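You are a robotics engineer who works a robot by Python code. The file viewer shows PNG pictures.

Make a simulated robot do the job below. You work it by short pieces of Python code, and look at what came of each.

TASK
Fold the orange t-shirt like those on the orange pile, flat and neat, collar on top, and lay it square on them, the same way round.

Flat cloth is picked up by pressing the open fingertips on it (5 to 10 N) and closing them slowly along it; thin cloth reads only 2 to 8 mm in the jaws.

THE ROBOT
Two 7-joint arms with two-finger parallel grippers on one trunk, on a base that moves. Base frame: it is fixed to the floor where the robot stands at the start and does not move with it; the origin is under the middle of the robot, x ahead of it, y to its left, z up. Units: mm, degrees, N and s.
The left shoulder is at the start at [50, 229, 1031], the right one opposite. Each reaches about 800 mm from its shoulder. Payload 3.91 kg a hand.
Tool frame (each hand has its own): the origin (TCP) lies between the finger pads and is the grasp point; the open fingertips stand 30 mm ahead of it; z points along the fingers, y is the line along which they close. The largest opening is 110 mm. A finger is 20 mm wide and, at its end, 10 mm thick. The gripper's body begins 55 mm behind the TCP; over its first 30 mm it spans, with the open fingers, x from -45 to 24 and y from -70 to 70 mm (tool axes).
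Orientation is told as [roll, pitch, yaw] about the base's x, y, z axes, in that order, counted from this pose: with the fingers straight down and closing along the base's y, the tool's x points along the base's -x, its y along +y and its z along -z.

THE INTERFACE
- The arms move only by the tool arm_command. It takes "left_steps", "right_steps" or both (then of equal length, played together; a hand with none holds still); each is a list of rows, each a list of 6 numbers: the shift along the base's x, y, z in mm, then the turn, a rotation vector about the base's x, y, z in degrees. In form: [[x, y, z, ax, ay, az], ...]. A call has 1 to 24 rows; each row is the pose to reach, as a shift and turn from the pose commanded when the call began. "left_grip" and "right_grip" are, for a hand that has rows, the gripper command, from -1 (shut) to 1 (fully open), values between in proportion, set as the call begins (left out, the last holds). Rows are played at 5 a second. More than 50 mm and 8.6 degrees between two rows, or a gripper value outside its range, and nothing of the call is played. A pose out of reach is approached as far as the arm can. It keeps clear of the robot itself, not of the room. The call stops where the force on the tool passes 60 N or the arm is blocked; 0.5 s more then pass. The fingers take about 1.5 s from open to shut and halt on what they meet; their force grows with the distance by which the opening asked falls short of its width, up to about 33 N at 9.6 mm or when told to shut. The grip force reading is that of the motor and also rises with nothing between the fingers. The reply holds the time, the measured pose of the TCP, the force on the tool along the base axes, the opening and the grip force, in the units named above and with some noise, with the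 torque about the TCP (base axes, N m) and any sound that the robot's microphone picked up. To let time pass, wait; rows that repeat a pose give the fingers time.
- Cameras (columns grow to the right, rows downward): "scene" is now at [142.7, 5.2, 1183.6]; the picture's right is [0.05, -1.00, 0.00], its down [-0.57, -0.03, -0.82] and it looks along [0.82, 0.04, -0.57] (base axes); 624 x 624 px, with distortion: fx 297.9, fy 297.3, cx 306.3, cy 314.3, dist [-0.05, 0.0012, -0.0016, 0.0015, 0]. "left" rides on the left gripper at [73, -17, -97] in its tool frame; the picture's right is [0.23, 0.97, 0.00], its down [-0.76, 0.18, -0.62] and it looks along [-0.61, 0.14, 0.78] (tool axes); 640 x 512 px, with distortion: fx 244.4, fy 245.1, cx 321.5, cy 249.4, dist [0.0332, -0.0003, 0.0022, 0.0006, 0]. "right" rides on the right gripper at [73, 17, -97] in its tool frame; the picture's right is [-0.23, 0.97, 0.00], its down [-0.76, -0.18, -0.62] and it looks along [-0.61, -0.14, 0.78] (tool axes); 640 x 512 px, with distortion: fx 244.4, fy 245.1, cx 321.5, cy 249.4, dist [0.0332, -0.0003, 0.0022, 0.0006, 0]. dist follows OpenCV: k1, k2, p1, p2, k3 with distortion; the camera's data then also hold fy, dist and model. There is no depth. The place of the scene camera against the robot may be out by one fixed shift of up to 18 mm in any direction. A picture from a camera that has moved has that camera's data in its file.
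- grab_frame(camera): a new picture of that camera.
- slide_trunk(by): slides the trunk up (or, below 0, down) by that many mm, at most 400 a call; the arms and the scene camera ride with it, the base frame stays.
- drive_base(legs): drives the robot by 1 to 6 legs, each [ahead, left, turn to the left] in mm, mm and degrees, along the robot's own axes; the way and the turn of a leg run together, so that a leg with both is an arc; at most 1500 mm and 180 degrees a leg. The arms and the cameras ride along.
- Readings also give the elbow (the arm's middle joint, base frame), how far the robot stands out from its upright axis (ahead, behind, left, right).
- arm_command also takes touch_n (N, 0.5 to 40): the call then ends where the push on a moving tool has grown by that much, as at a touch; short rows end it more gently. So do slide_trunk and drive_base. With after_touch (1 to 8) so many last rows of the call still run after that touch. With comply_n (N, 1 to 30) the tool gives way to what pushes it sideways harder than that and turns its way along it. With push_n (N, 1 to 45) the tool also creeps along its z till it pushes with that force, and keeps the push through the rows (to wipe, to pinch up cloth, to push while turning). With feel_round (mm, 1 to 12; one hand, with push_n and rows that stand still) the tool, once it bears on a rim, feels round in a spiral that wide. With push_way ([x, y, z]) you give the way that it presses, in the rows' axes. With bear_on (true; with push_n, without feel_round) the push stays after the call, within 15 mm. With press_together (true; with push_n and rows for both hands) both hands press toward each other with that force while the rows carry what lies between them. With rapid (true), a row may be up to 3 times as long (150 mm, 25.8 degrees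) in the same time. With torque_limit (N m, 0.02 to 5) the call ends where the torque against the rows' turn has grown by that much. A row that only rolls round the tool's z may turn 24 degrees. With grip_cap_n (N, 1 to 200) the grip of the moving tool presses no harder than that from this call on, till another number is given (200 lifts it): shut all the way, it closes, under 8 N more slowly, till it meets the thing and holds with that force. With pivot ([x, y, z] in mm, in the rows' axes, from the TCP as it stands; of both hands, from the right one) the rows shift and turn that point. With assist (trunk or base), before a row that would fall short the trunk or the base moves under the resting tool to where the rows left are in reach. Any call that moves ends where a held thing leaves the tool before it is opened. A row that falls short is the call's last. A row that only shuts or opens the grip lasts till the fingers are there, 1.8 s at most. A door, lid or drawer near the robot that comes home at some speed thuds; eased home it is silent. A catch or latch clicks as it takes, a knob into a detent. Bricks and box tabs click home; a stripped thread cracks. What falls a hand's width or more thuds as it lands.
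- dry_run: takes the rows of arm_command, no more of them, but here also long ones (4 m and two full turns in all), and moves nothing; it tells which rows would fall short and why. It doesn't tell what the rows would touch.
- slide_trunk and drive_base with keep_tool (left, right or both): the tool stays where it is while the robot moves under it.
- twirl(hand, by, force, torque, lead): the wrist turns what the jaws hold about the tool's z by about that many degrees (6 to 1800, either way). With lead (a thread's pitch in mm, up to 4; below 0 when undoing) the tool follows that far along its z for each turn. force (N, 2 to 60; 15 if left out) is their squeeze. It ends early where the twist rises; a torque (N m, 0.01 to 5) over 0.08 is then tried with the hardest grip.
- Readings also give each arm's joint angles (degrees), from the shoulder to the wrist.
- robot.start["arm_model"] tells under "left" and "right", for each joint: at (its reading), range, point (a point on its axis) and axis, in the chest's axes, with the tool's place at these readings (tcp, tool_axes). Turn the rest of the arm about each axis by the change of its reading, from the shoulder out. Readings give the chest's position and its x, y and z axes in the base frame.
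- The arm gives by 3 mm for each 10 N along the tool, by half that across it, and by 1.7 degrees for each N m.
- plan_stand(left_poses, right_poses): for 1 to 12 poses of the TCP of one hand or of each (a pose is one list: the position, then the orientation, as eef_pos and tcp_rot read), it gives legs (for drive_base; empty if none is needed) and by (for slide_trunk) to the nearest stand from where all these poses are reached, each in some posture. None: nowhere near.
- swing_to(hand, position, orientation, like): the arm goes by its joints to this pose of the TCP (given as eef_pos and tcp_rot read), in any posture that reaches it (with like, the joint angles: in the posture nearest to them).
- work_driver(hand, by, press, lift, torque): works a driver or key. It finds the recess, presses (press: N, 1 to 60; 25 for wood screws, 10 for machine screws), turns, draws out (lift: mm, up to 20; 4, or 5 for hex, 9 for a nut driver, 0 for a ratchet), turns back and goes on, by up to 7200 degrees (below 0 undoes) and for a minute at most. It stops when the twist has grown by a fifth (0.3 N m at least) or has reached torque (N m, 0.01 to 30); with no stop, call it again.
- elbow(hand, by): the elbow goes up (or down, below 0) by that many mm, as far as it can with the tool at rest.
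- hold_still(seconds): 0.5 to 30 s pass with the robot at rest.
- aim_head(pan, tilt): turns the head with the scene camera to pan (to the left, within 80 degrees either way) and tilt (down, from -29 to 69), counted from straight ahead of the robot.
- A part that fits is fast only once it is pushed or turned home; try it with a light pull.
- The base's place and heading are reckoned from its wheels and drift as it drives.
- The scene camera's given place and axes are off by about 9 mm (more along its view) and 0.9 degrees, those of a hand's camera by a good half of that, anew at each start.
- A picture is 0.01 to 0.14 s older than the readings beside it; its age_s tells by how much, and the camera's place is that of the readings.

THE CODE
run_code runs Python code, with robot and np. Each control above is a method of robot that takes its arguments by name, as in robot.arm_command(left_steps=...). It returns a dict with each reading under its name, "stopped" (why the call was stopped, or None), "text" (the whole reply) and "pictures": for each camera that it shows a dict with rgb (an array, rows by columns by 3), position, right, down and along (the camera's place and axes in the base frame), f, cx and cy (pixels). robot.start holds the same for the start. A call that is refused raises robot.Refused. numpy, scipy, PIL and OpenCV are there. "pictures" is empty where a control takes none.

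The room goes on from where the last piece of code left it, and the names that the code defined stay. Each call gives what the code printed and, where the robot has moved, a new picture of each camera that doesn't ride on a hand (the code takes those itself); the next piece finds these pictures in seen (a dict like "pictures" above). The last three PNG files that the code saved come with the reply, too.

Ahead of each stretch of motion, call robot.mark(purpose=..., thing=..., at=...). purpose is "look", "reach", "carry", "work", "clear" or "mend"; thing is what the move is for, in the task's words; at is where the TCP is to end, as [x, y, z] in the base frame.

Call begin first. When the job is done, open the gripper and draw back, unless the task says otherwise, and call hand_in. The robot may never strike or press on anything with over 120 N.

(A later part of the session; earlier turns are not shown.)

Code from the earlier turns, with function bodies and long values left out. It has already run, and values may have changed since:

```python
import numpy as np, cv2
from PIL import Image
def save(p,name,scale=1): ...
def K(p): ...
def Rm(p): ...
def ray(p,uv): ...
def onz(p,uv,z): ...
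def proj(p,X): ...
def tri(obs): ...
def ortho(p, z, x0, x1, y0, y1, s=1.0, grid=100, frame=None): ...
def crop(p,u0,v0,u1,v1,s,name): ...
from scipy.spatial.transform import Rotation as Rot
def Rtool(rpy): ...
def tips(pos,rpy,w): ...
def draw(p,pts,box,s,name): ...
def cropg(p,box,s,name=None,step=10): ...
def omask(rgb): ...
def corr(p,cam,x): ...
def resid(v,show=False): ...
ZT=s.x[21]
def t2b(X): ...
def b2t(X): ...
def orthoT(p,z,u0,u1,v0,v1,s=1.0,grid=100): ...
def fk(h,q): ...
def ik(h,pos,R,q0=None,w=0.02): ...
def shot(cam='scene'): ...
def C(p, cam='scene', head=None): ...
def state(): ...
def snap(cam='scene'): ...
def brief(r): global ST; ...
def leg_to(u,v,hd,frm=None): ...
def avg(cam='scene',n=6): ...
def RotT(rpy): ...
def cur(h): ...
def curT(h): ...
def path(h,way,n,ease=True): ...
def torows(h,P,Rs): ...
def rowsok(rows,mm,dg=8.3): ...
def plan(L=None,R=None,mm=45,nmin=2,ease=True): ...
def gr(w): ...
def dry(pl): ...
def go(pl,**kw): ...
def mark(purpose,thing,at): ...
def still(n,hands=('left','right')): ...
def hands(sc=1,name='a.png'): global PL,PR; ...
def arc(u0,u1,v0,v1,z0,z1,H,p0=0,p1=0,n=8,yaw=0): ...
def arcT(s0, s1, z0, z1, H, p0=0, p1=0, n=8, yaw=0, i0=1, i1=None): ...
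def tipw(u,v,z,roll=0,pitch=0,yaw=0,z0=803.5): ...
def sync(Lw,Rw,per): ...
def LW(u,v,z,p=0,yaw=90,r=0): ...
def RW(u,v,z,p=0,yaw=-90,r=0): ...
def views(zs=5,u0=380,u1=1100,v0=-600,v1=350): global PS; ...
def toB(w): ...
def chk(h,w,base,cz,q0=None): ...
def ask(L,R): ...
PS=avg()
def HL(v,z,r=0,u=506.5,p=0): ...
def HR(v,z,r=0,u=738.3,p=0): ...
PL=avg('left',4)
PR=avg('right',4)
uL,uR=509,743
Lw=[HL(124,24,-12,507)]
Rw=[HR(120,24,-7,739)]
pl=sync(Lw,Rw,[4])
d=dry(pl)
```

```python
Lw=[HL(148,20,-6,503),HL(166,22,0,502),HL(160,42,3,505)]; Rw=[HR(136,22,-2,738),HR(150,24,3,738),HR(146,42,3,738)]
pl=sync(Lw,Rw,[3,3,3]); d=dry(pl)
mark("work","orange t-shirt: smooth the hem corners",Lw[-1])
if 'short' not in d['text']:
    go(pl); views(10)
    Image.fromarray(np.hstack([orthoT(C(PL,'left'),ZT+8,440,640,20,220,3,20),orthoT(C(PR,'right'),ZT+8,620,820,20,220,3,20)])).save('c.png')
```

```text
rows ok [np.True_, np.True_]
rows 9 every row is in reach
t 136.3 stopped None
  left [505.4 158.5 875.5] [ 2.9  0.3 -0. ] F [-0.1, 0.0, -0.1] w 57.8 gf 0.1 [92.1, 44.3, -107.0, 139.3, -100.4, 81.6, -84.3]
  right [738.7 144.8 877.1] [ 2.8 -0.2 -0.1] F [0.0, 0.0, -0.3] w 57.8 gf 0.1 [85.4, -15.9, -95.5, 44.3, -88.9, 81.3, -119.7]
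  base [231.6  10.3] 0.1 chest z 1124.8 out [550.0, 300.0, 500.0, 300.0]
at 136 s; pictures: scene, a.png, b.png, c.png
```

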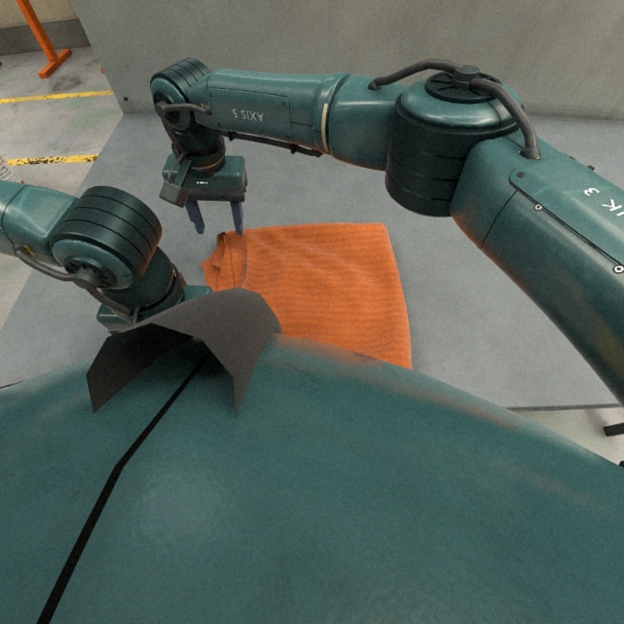

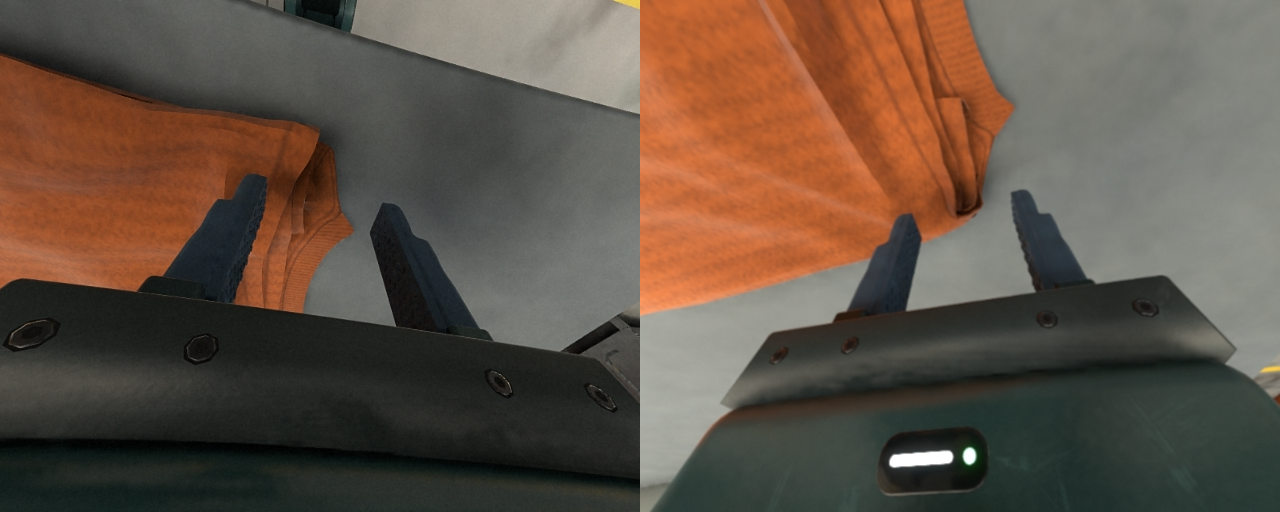

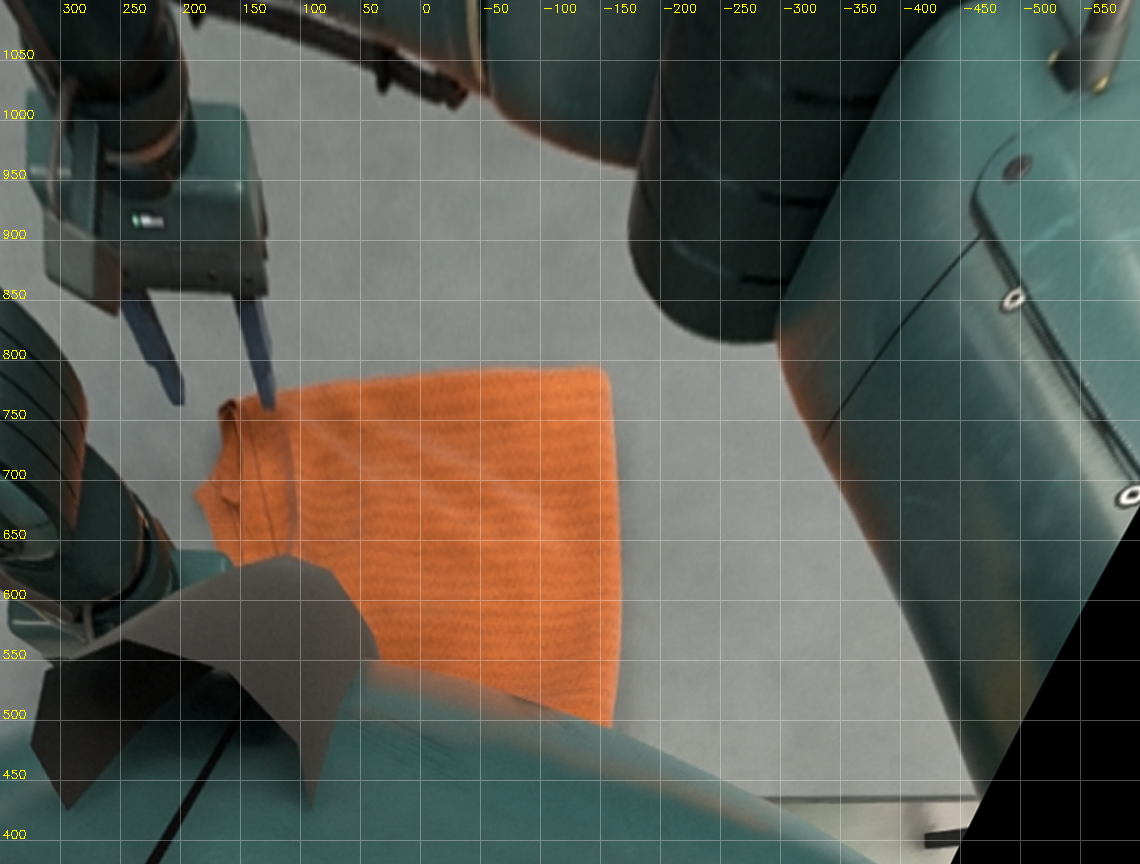

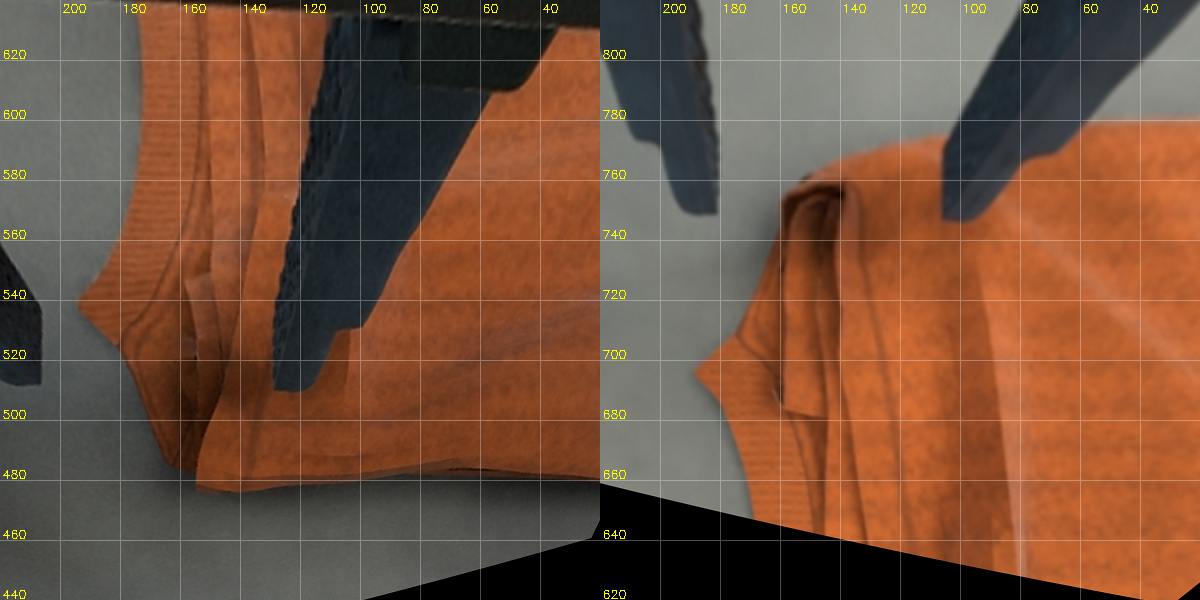

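```python
def relpose(x,y,z,p,yaw,base=None,dz=0):
    # fingertips at x,y in the robot's frame, z absolute
    b=ST['robot x, y, heading']; bt=b2t([b[0],b[1],0])
    R=Rot.from_euler('y',p,degrees=True)*Rot.from_euler('z',yaw,degrees=True)
    return tipw(bt[0]+x,bt[1]+y,z+dz,*R.as_euler('xyz',degrees=True),0)
def follow(h,W,base,czs,q):
    for w,cz in zip(W,czs):
        d,e,q=chk(h,w,base,cz,q); print('   ',h,np.round(w[:3]),d,e,q)
base=(231.6,10.3,0)
for yawL in (0,180):
    print('left yaw',yawL)
    W=[relpose(277,140,803,0,yawL),relpose(277,40,1000,0,yawL),relpose(300,-40,1180,-10,yawL-10),relpose(370,50,1200,-30,yawL-45),relpose(460,114,1200,-50,yawL-90),relpose(600,114,1260,-55,yawL-90),relpose(790,114,1220,-60,yawL-90),relpose(640,114,1050,-58,yawL-90),relpose(490,114,880,-55,yawL-90)]
    q=np.array(ST['left_joint angles']); q[6]+=yawL
    follow('left',W,base,[1126]*5+[1240]*4,q)
W=[relpose(505,132,803,0,0),relpose(505,40,1000,0,0),relpose(525,-80,1180,-10,-10),relpose(531,-111,1200,-30,-45),relpose(460,-114,1200,-50,-90),relpose(600,-114,1260,-55,-90),relpose(790,-114,1220,-60,-90),relpose(640,-114,1050,-58,-90),relpose(490,-114,880,-55,-90)]
follow('right',W,base,[1126]*5+[1240]*4,ST['right_joint angles'])
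```

```text
left yaw 0
    left [509. 150. 833.] 265 0.0 [  86.   44. -111.  136. -110.   76.  -85.]
    left [ 509.   50. 1030.] 310 0.0 [108.  24. -86. 127. -70.  90. -77.]
    left [ 526.  -30. 1210.] 436 0.0 [126.   7. -73.  96. -61. 105. -92.]
    left [ 587.   60. 1226.] 382 0.0 [ 125.   24.  -72.  110.  -78.  107. -136.]
    left [ 669.  124. 1219.] 343 21.4 [ 167.   25. -131.  126.  -94.   55. -169.]
    left [ 807.  124. 1277.] 414 8.9 [ 151.   14. -144.  106. -107.   39. -169.]
    left [ 996.  124. 1235.] 569 19.4 [ 122.    7. -144.   65. -123.   28. -169.]
    left [ 846.  124. 1066.] 426 0.0 [ 118.   15. -142.   99. -145.   47. -148.]
    left [697. 124. 897.] 368 7.3 [  95.   12. -144.  113. -161.   74. -131.]
left yaw 180
    left [509. 150. 833.] 265 0.0 [  86.   44. -111.  136. -110.   76.   95.]
    left [ 509.   50. 1030.] 310 0.0 [108.  24. -86. 127. -70.  90. 103.]
    left [ 526.  -30. 1210.] 436 0.0 [126.   7. -73.  96. -61. 105.  88.]
    left [ 587.   60. 1226.] 382 0.0 [125.  24. -72. 110. -78. 107.  44.]
    left [ 669.  124. 1219.] 343 0.0 [ 124.   38.  -81.  119. -102.   95.  -10.]
    left [ 807.  124. 1277.] 414 0.0 [ 113.   34.  -91.  102. -121.   78.  -18.]
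    left [ 996.  124. 1235.] 569 0.0 [ 101.   13.  -94.   51. -124.   51.  -38.]
    left [ 846.  124. 1066.] 426 0.0 [  86.   33.  -98.   99. -154.   66.   -4.]
    left [697. 124. 897.] 368 7.3 [  95.   12. -144.  113. -161.   74.   49.]
    right [737. 142. 833.] 590 0.0 [  81.  -19.  -99.   38.  -91.   80. -122.]
    right [ 737.   50. 1030.] 537 0.0 [ 101.    2.  -88.   65.  -81.   96. -116.]
    right [ 751.  -70. 1210.] 535 0.0 [ 118.   16.  -83.   65.  -79.  108. -117.]
    right [ 748. -101. 1226.] 471 0.0 [120.  28. -82.  87. -91.  98. -76.]
    right [ 669. -104. 1219.] 343 0.0 [ 119.   37.  -76.  119. -104.   99.  -11.]
    right [ 807. -104. 1277.] 414 0.0 [ 109.   34.  -86.  102. -123.   80.  -20.]
    right [ 996. -104. 1235.] 569 0.0 [  99.   13.  -90.   51. -127.   52.  -40.]
    right [ 846. -104. 1066.] 426 0.0 [  83.   33.  -94.   99. -155.   67.   -7.]
    right [ 697. -104.  897.] 368 7.3 [  95.   12. -144.  113. -161.   74.   49.]
at 136 s; pictures: none, as the robot has not moved
```

```python
def GW(u,v,z,yaw,p=0,r=0,z0=0):
    R=Rot.from_euler('y',p,degrees=True)*Rot.from_euler('x',r,degrees=True)*Rot.from_euler('z',yaw,degrees=True)
    return tipw(u,v,z,*R.as_euler('xyz',degrees=True),z0)
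def longrows(Lw,Rw):
    out={}
    for h,way in (('left',Lw),('right',Rw)):
        out[h+'_steps']=torows(h,np.array([t2b(w[:3]) for w in way]),Rot.concatenate([RotT(w[3:6]) for w in way])).round(2).tolist()
    return out
def pair(cu,cv,z,a,p,half=115):
    d=np.array([np.cos(np.radians(a)),np.sin(np.radians(a))])*half
    return GW(cu-d[0],cv-d[1],z,180+a,p),GW(cu+d[0],cv+d[1],z,a,p)
Lw=[GW(507,155,850,60),GW(507,155,850,120),GW(507,152,840,179,0,-3),GW(507,151,805,180,0,-3)]
Rw=[GW(738,145,850,0)]*2+[GW(737,142,840,0,0,-3),GW(737,142,807,0,0,-3)]
for a in ((622,80,900,0,0),(622,20,1000,0,0),(622,-40,1100,0,0),(630,-30,1160,-20,-8),(650,-10,1190,-45,-20),(680,0,1200,-70,-32),(700,10,1200,-90,-42),(850,10,1200,-90,-52),(1020,10,1160,-90,-60),(880,10,1000,-90,-52),(730,10,880,-90,-40)):
    l,r_=pair(*a); Lw.append(l); Rw.append(r_)
dry(longrows(Lw,Rw))
for uu in (1000,1050,1080):
    A=[pair(uu,-1045,1150,-93,-60),pair(790,-1032,885,-93,-40)]
    print(uu,ask([a[0] for a in A],[a[1] for a in A]))
Image.fromarray(np.hstack([PL['rgb'][:150],PR['rgb'][:150]])).save('a.png')
```

```text
rows 15 left hand would fall short: row 4, 5, 6, 7, 8, 9, 10, 11, 12, 13, 14, 15 (row 4: joint 3, 7 at its end (1 is at the shoulder); short by 7.0 mm and 74.0 degrees; another posture of the arm reaches the last pose; with assist the robot looks for a place from which the rows are in reach)
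1000 ([[0.0, -975.0, 0.0]], 100.0)
1050 (None, None)
1080 (None, None)
at 136 s; pictures: scene, a.png
```

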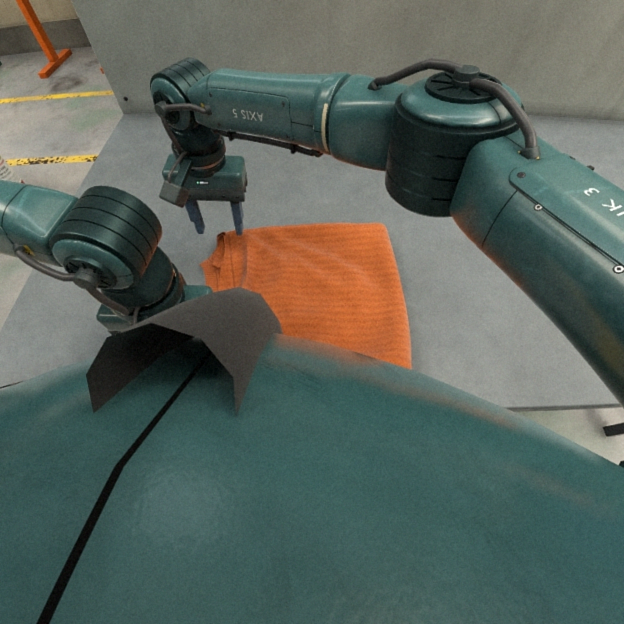

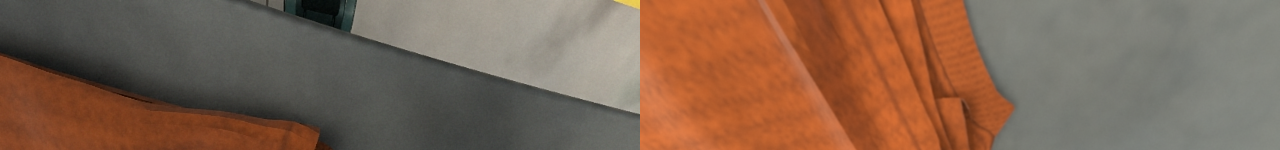

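```python
def torows(h,P,Rs):
    p0,R_=cur(h); V=np.degrees((Rs*R_.inv()).as_rotvec()); prev=np.zeros(3)
    for i in range(len(V)):
        n=np.linalg.norm(V[i])
        if n>1e-6:
            alt=V[i]-360*V[i]/n
            if np.linalg.norm(alt-prev)<np.linalg.norm(V[i]-prev): V[i]=alt
        prev=V[i]
    return np.c_[P-p0,V]
dry(longrows(Lw,Rw))
base=(278,-935,-6)
for cz in (1126,1180,1220):
    print(cz)
    for h,k,q in (('left',0,[124,38,-81,119,-102,95,-10]),('right',1,[119,37,-76,119,-104,99,-11])):
        W=[pair(*a)[k] for a in ((1085,-1045,1150,-93,-65),(1000,-1040,1070,-93,-60),(890,-1035,965,-93,-50),(790,-1030,880,-93,-40))]
        follow(h,W,base,[cz]*4,q)
```

```text
rows 15 every row is in reach
1126
    left [1064. -930. 1163.] 594 0.0 [ 104.    1.  -98.   35. -124.   50.  -38.]
    left [ 980. -925. 1085.] 513 0.0 [ 103.   17. -101.   73. -134.   63.  -16.]
    left [ 873. -920.  984.] 430 0.0 [  98.   24. -104.   98. -135.   74.   -1.]
    left [ 777. -915.  903.] 373 0.0 [  92.   26. -107.  112. -135.   80.    9.]
    right [ 1052. -1160.  1163.] 588 0.0 [ 100.   13.  -86.   40. -118.   42.  -55.]
    right [  968. -1155.  1085.] 503 0.0 [  95.   30.  -88.   77. -132.   53.  -32.]
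    right [  861. -1150.   984.] 413 0.0 [  89.   42.  -92.  103. -137.   62.  -19.]
    right [  765. -1145.   903.] 348 0.0 [  83.   48.  -97.  118. -139.   68.  -11.]
1180
    left [1064. -930. 1163.] 586 0.0 [ 100.    4. -101.   41. -130.   48.  -29.]
    left [ 980. -925. 1085.] 510 0.0 [  99.   17. -104.   74. -139.   61.  -10.]
    left [ 873. -920.  984.] 436 0.0 [  93.   23. -107.   97. -141.   71.    3.]
    left [ 777. -915.  903.] 387 0.0 [  86.   24. -111.  109. -142.   77.   12.]
    right [ 1052. -1160.  1163.] 579 0.0 [  96.   15.  -90.   45. -123.   38.  -47.]
    right [  968. -1155.  1085.] 500 0.0 [  91.   31.  -91.   78. -138.   49.  -26.]
    right [  861. -1150.   984.] 419 0.0 [  84.   41.  -95.  101. -144.   58.  -15.]
    right [  765. -1145.   903.] 364 0.0 [  77.   46. -100.  114. -147.   64.   -8.]
1220
    left [1064. -930. 1163.] 583 0.0 [  97.    5. -103.   43. -134.   47.  -24.]
    left [ 980. -925. 1085.] 512 0.0 [  95.   16. -105.   74. -144.   60.   -6.]
    left [ 873. -920.  984.] 444 0.0 [  88.   22. -109.   94. -146.   70.    5.]
    left [ 777. -915.  903.] 403 0.0 [  81.   23. -112.  105. -147.   75.   14.]
    right [ 1052. -1160.  1163.] 576 0.0 [  93.   16.  -92.   47. -128.   35.  -41.]
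    right [  968. -1155.  1085.] 501 0.0 [  87.   30.  -92.   77. -144.   46.  -22.]
    right [  861. -1150.   984.] 427 0.0 [  79.   40.  -96.   99. -150.   56.  -12.]
    right [  765. -1145.   903.] 380 0.0 [  71.   45. -100.  111. -153.   61.   -6.]
at 136 s; pictures: scene
```

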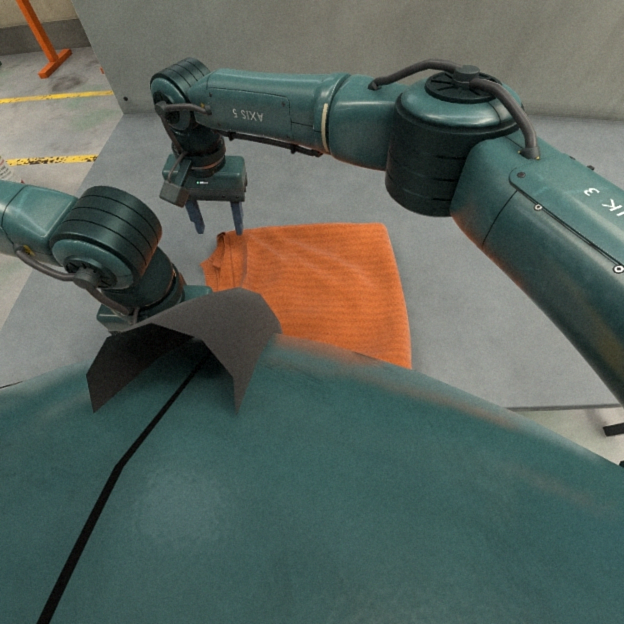

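```python
uL,uR=506,737
Lw=[GW(504,157,850,60,-1,1),GW(504,154,848,125,-2,-1),GW(505,151,838,180,-2,-3)]
Rw=[GW(738,145,846,0,0,1),GW(737.5,143,843,0,0,-1),GW(uR,142,840,0,0,-3)]
pl=sync(Lw,Rw,[8,8,7]); d=dry(pl)
mark("reach","folded orange t-shirt: shoulder end",(620,146,835))
if 'short' not in d['text']:
    go(pl,left_grip=gr(62),right_grip=gr(58)); views(10)
    Image.fromarray(np.hstack([orthoT(C(PL,'left'),ZT+5,440,640,40,240,3,20),orthoT(C(PR,'right'),ZT+5,620,820,40,240,3,20)])).save('c.png')
```

```text
rows ok [np.True_, np.True_]
rows 23 every row is in reach
t 141.6 stopped None
  left [503.7 153.1 867.5] [   2.9    2.  -179.9] F [0.2, -0.1, 0.1] w 61.7 gf 0.1 [77.4, 49.4, -95.3, 141.4, -108.9, 84.4, 93.0]
  right [736.7 143.7 870. ] [-2.9  0.4 -0.2] F [0.1, 0.2, 0.3] w 57.8 gf 0.0 [84.8, -21.2, -97.8, 36.3, -89.4, 85.3, -122.1]
  base [231.6  10.3] 0.1 chest z 1126.4 out [550.0, 300.0, 510.0, 300.0]
at 142 s; pictures: scene, a.png, b.png, c.png
```

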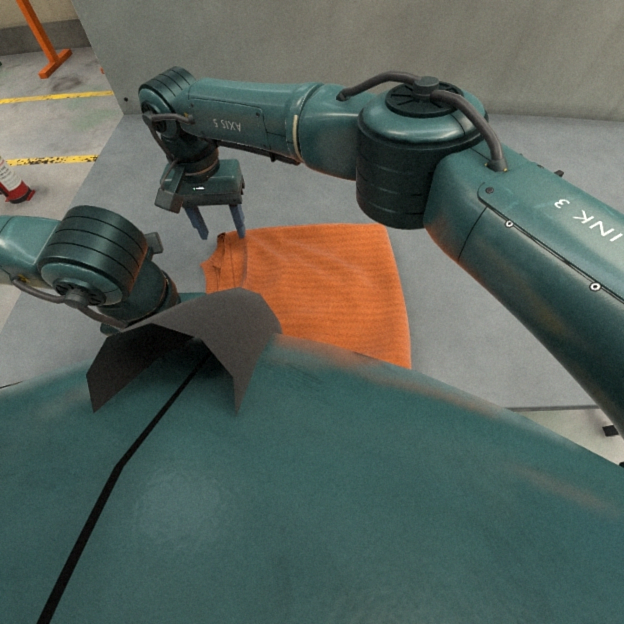

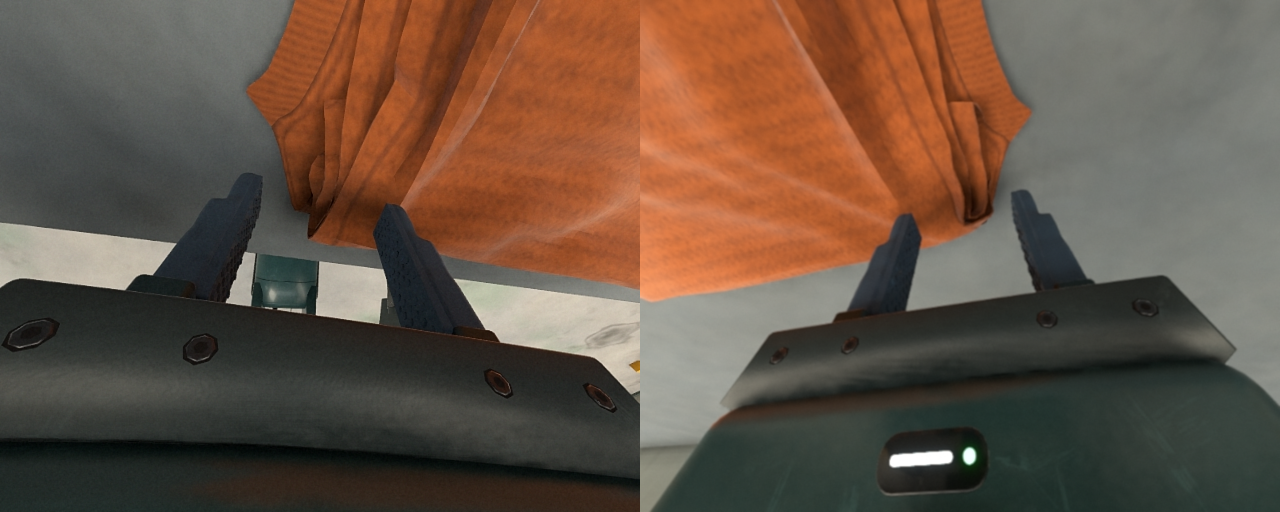

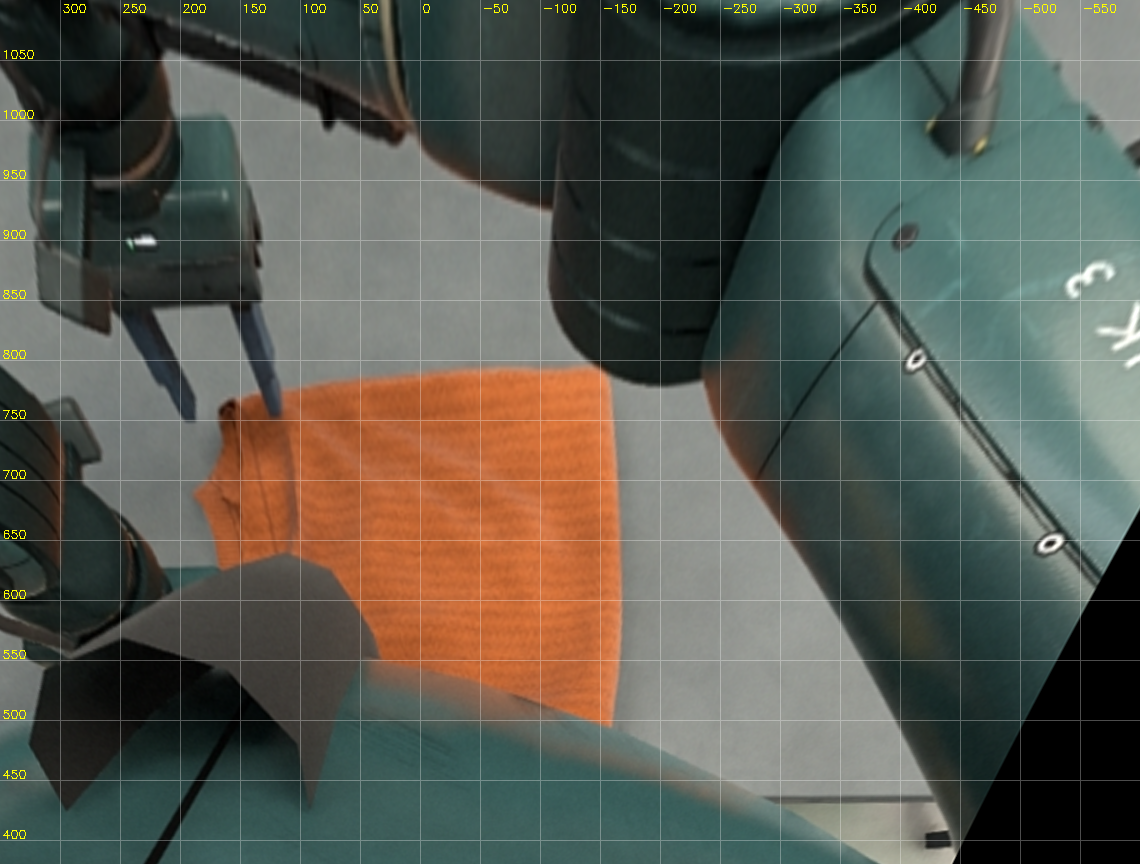

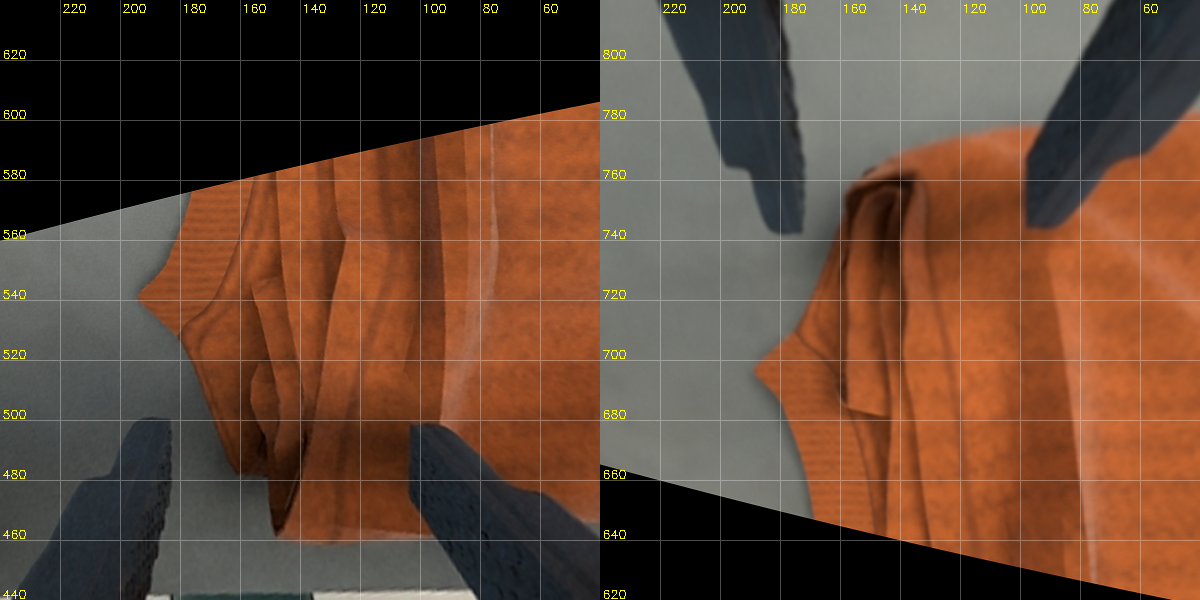

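```python
Lw=[GW(505,149,822,180,-2,-3),GW(505,148.5,812,180,-2,-3)]; Rw=[GW(737,142,824,0,0,-3),GW(737,142,814,0,0,-3)]
pl=sync(Lw,Rw,[2,2]); d=dry(pl)
go(pl)
go(still(5),push_n=8); hands(name='c.png')
go(still(6),push_n=8,left_grip=-1,right_grip=-1); views(10)
```

```text
rows ok [np.True_, np.True_]
rows 4 every row is in reach
t 142.8 stopped None
  left [504.8 149.1 842.3] [   3.    2. -180.] F [0.1, 0.0, 1.2] w 61.7 gf 0.1 [74.0, 48.2, -97.7, 139.3, -114.0, 82.6, 92.8]
  right [737.2 143.4 844.5] [-3.  -0.1  0.3] F [-0.1, 0.1, 0.6] w 57.8 gf 0.0 [82.0, -22.1, -99.4, 34.2, -90.7, 82.7, -123.2]
  base [231.6  10.3] 0.1 chest z 1126.4 out [550.0, 300.0, 510.0, 300.0]
t 144.2 stopped None
  left [504.5 148.6 837.7] [   3.2    2.1 -180. ] F [0.6, 0.1, 6.1] w 61.7 gf 0.1 [73.3, 48.2, -98.1, 138.9, -115.2, 82.1, 92.7]
  right [736.9 143.4 840.2] [-3.3 -0.2  0.3] F [0.0, 0.9, 6.2] w 57.8 gf 0.1 [81.5, -22.6, -99.8, 33.2, -90.9, 82.5, -123.6]
  base [231.6  10.3] 0.1 chest z 1126.5 out [550.0, 300.0, 510.0, 300.0]
t 150.8 stopped None
  left [504.3 149.  838.8] [   3.1    2.1 -180.2] F [0.6, -0.5, 8.1] w 5.3 gf 33.5 [73.3, 48.3, -97.9, 139.0, -114.9, 82.3, 92.4]
  right [736.4 143.2 840.8] [-3.4 -0.3  0.1] F [-0.7, -0.3, 8.0] w 6.6 gf 6.1 [81.6, -22.6, -99.8, 33.4, -91.0, 82.6, -123.2]
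  base [231.6  10.3] 0.1 chest z 1126.4 out [550.0, 300.0, 510.0, 300.0]
at 152 s; pictures: scene, c.png, a.png, b.png
```

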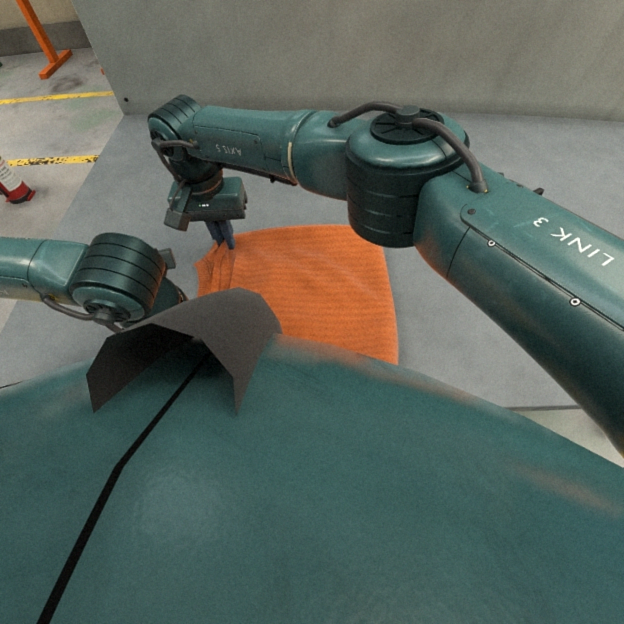

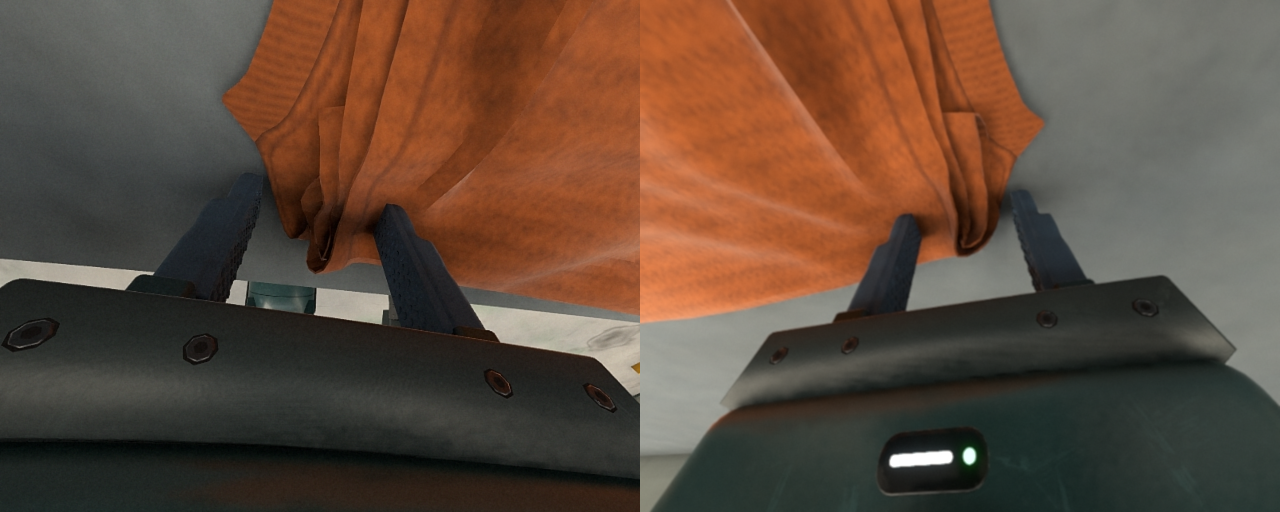

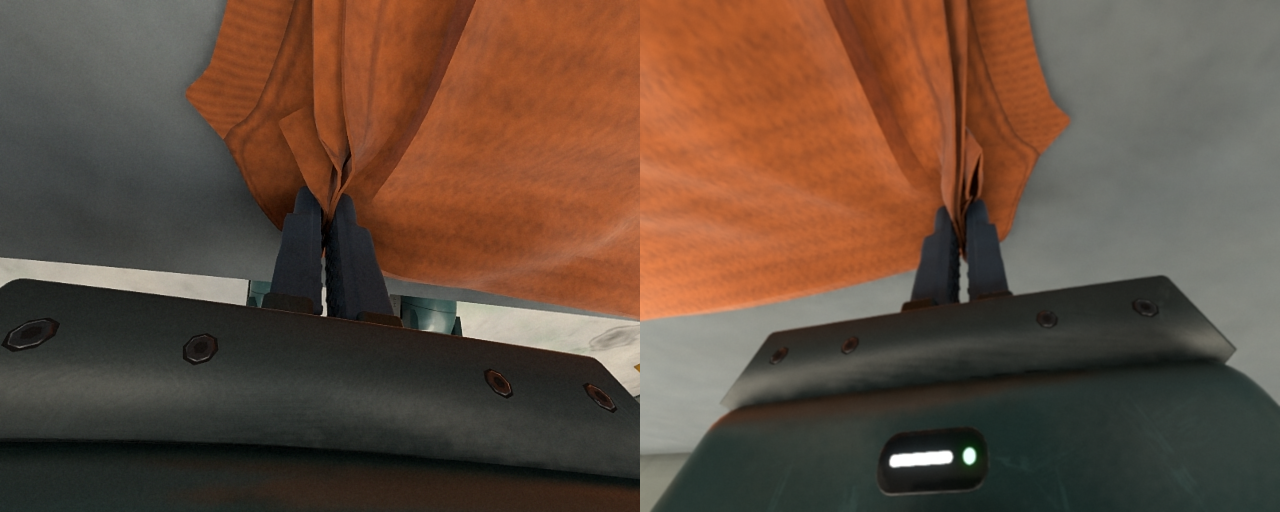

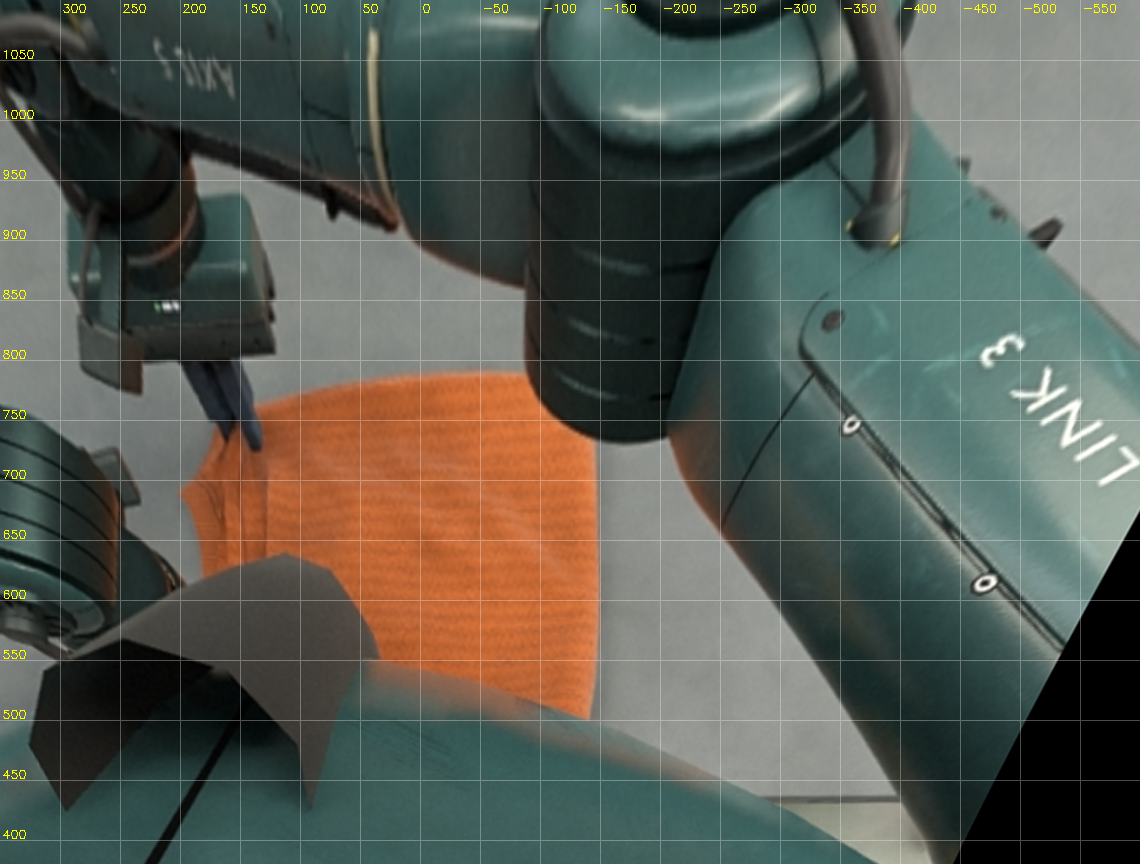

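```python
PL=avg('left',4); PR=avg('right',4)
Image.fromarray(np.hstack([cropg(PL,(170,60,420,300),3),cropg(PR,(230,60,480,300),3)])).save('c.png')
mark("carry","folded orange t-shirt",(620,130,880))
Lw=[GW(504.5,135,853,180,-2,-1)]; Rw=[GW(736.5,130,855,0,0,-1)]
go(sync(Lw,Rw,[5])); views(10)
```

```text
rows ok [np.True_, np.True_]
t 153.6 stopped None
  left [503.9 136.5 880.8] [   0.9    2.1 -180.2] F [0.4, -0.1, -0.2] w 5.0 gf 32.8 [78.3, 43.6, -92.8, 140.4, -105.9, 89.0, 96.9]
  right [737.4 130.8 881.3] [-0.8 -0.1  0.2] F [-0.2, 0.1, -0.6] w 5.6 gf 3.7 [86.3, -15.2, -96.7, 45.5, -89.0, 84.1, -119.3]
  base [231.6  10.3] 0.1 chest z 1126.2 out [550.0, 300.0, 490.0, 300.0]
at 154 s; pictures: scene, c.png, a.png, b.png
```

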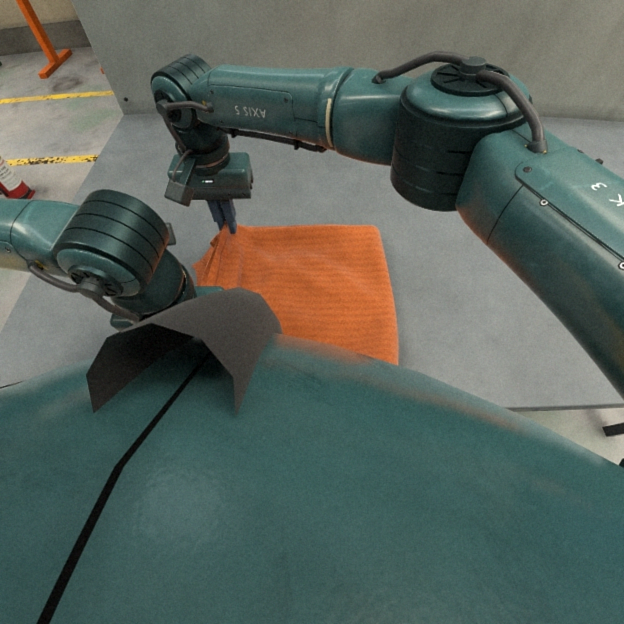

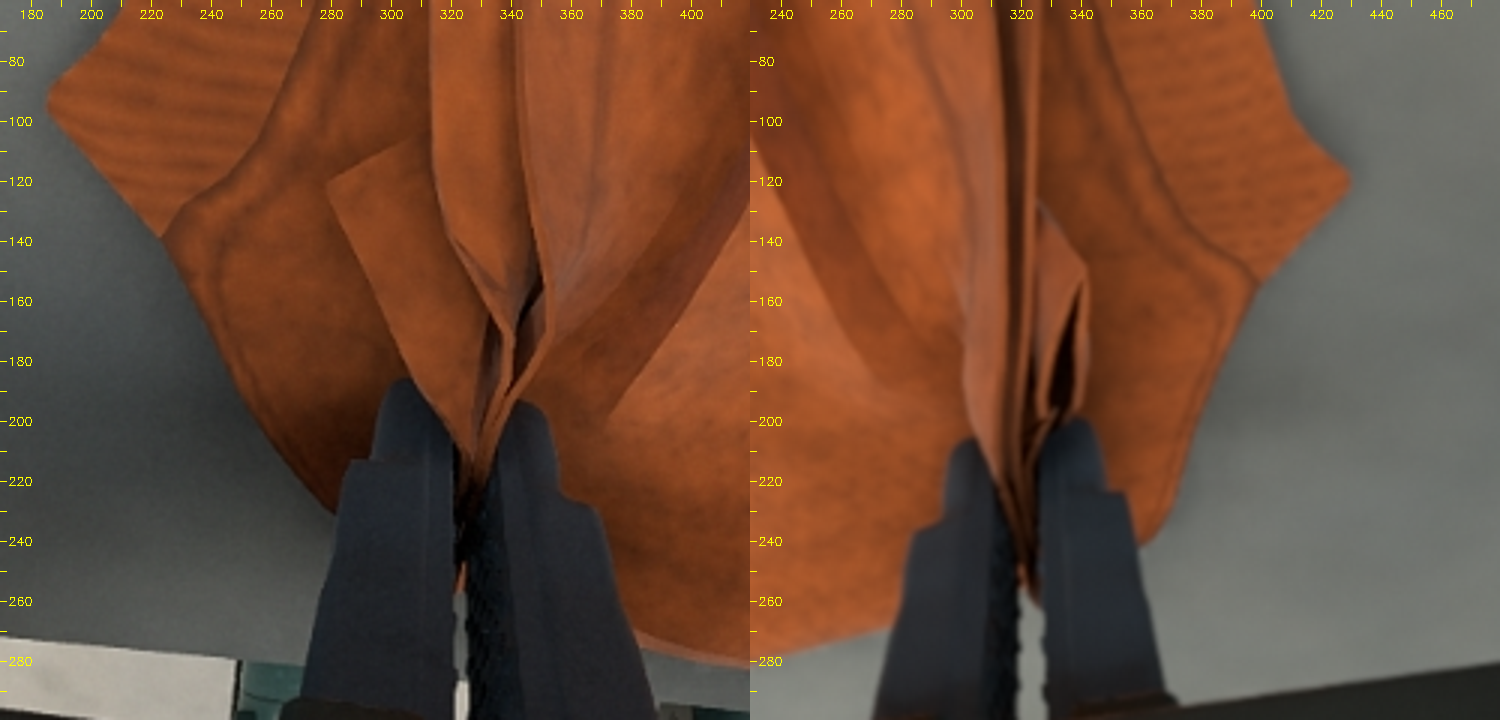

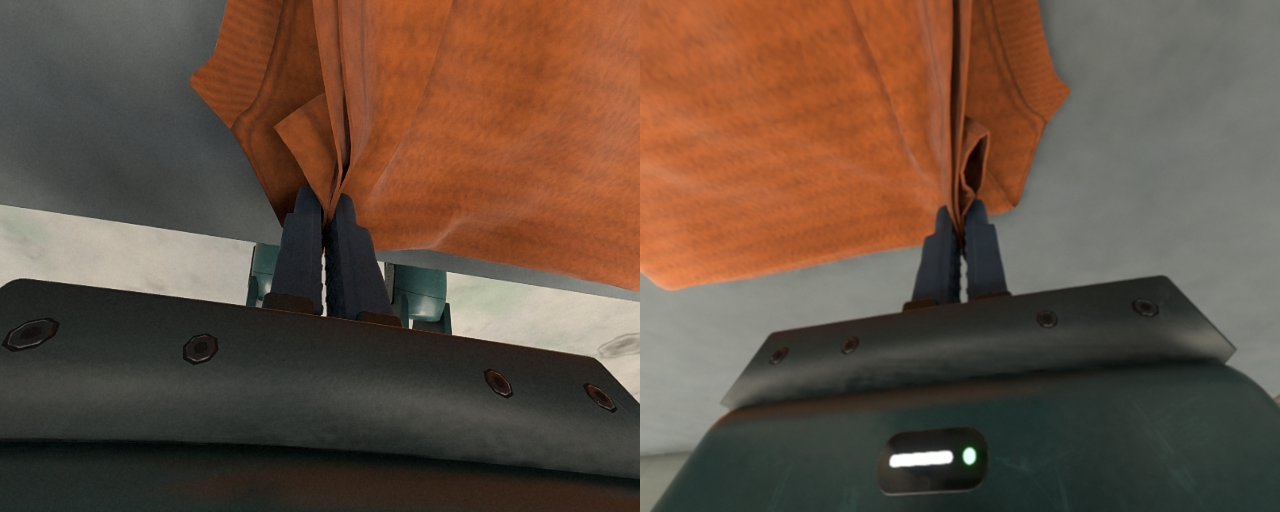

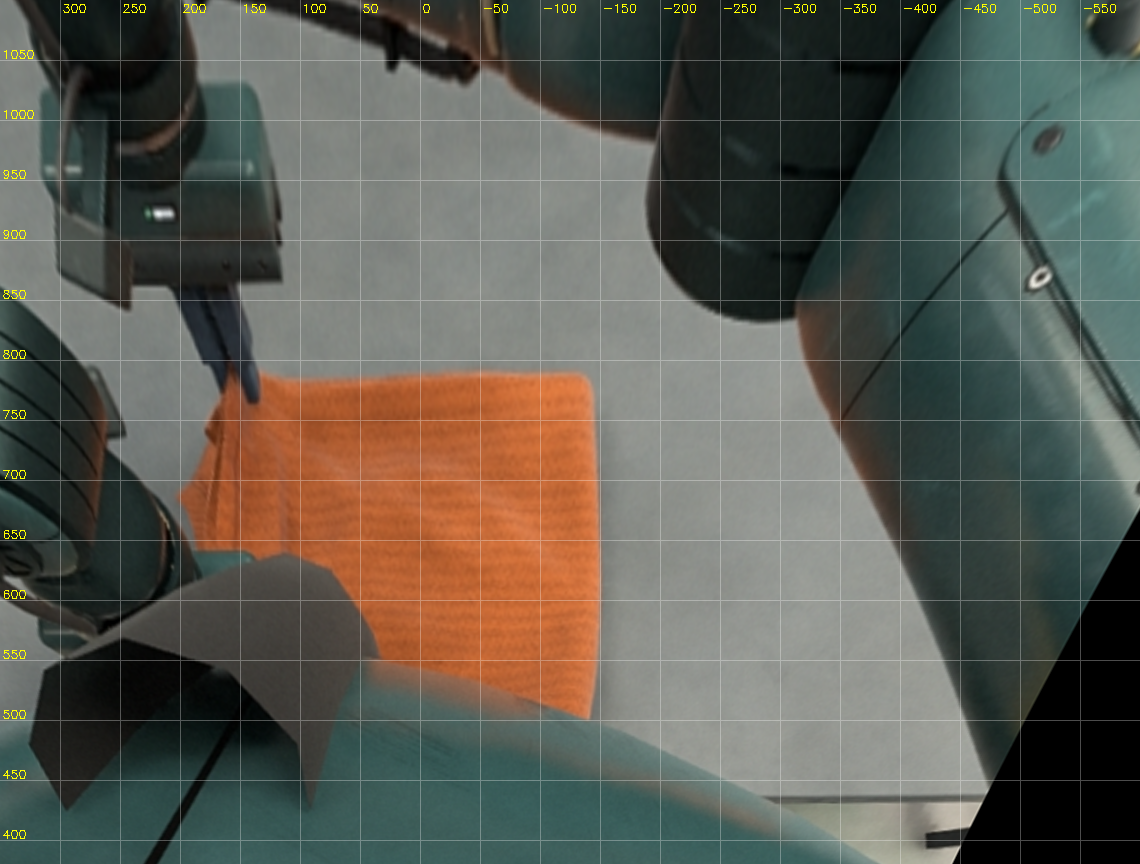

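```python
mark("mend","folded orange t-shirt: grip the shoulder end anew",(622,125,855))
lg=leg_to(238,85,0); r=robot.drive_base(legs=[lg],keep_tool="both"); brief(r)
Lw=[GW(504.5,128,826,180,-2,-6)]; Rw=[GW(736.5,123,828,0,0,-6)]
pl=sync(Lw,Rw,[3]); d=dry(pl)
if 'short' not in d['text']:
    go(pl)
    Lw=[Lw[0],GW(502,146,826,180,-1,-6),GW(498,158,828,180,0,-7),GW(497,156,838,180,0,-7)]
    Rw=[Rw[0],GW(741,140,828,0,0,-6),GW(747,152,830,0,0,-7),GW(749,150,840,0,0,-7)]
    pl=sync(Lw,Rw,[3,2,2,2]); d=dry(pl)
    if 'short' not in d['text']:
        go(pl,left_grip=gr(54),right_grip=gr(54)); views(10)
        Image.fromarray(np.hstack([orthoT(C(PL,'left'),ZT+4,440,640,40,240,3,20),orthoT(C(PR,'right'),ZT+4,620,820,40,240,3,20)])).save('c.png')
```

```text
t 156.1 stopped None
  left [504.3 136.4 880.1] [   1.     2.  -180.1] F [-0.1, -0.3, -0.4] w 5.0 gf 33.1 [78.3, 25.7, -92.7, 133.3, -105.3, 91.2, 107.5]
  right [737.4 131.6 881.1] [-0.8  0.2  0.3] F [-0.2, 0.1, -0.1] w 5.6 gf 3.2 [87.6, 1.1, -97.2, 66.8, -89.5, 83.2, -114.4]
  base [240.3  85. ] 0.2 chest z 1125.5 out [540.0, 300.0, 400.0, 300.0]
rows ok [np.True_, np.True_]
rows 3 every row is in reach
t 157.4 stopped None
  left [503.4 131.4 855.4] [   6.    2. -180.] F [0.0, 0.2, -0.1] w 5.0 gf 32.9 [74.2, 28.5, -94.9, 133.6, -112.2, 85.5, 105.5]
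  right [736.7 126.  857.7] [-6.  -0.2  0.2] F [-0.1, 0.0, 0.4] w 5.9 gf 3.7 [86.4, -1.6, -100.4, 63.9, -91.4, 84.6, -114.0]
  base [240.2  85.2] 0.2 chest z 1125.6 out [540.0, 300.0, 420.0, 300.0]
rows ok [np.True_, np.True_]
rows 9 every row is in reach
t 159.8 stopped None
  left [496.4 159.4 868.3] [   6.8    0.2 -180. ] F [0.1, 0.1, 0.0] w 53.8 gf 0.0 [74.9, 35.5, -92.9, 138.1, -108.7, 84.8, 102.7]
  right [749.2 153.6 870.6] [-6.9  0.3 -0.4] F [-0.1, 0.1, -0.2] w 53.8 gf 0.2 [86.8, -9.3, -99.5, 51.9, -90.0, 87.2, -118.1]
  base [240.2  85.2] 0.2 chest z 1125.5 out [560.0, 300.0, 450.0, 300.0]
at 160 s; pictures: scene, a.png, b.png, c.png
```

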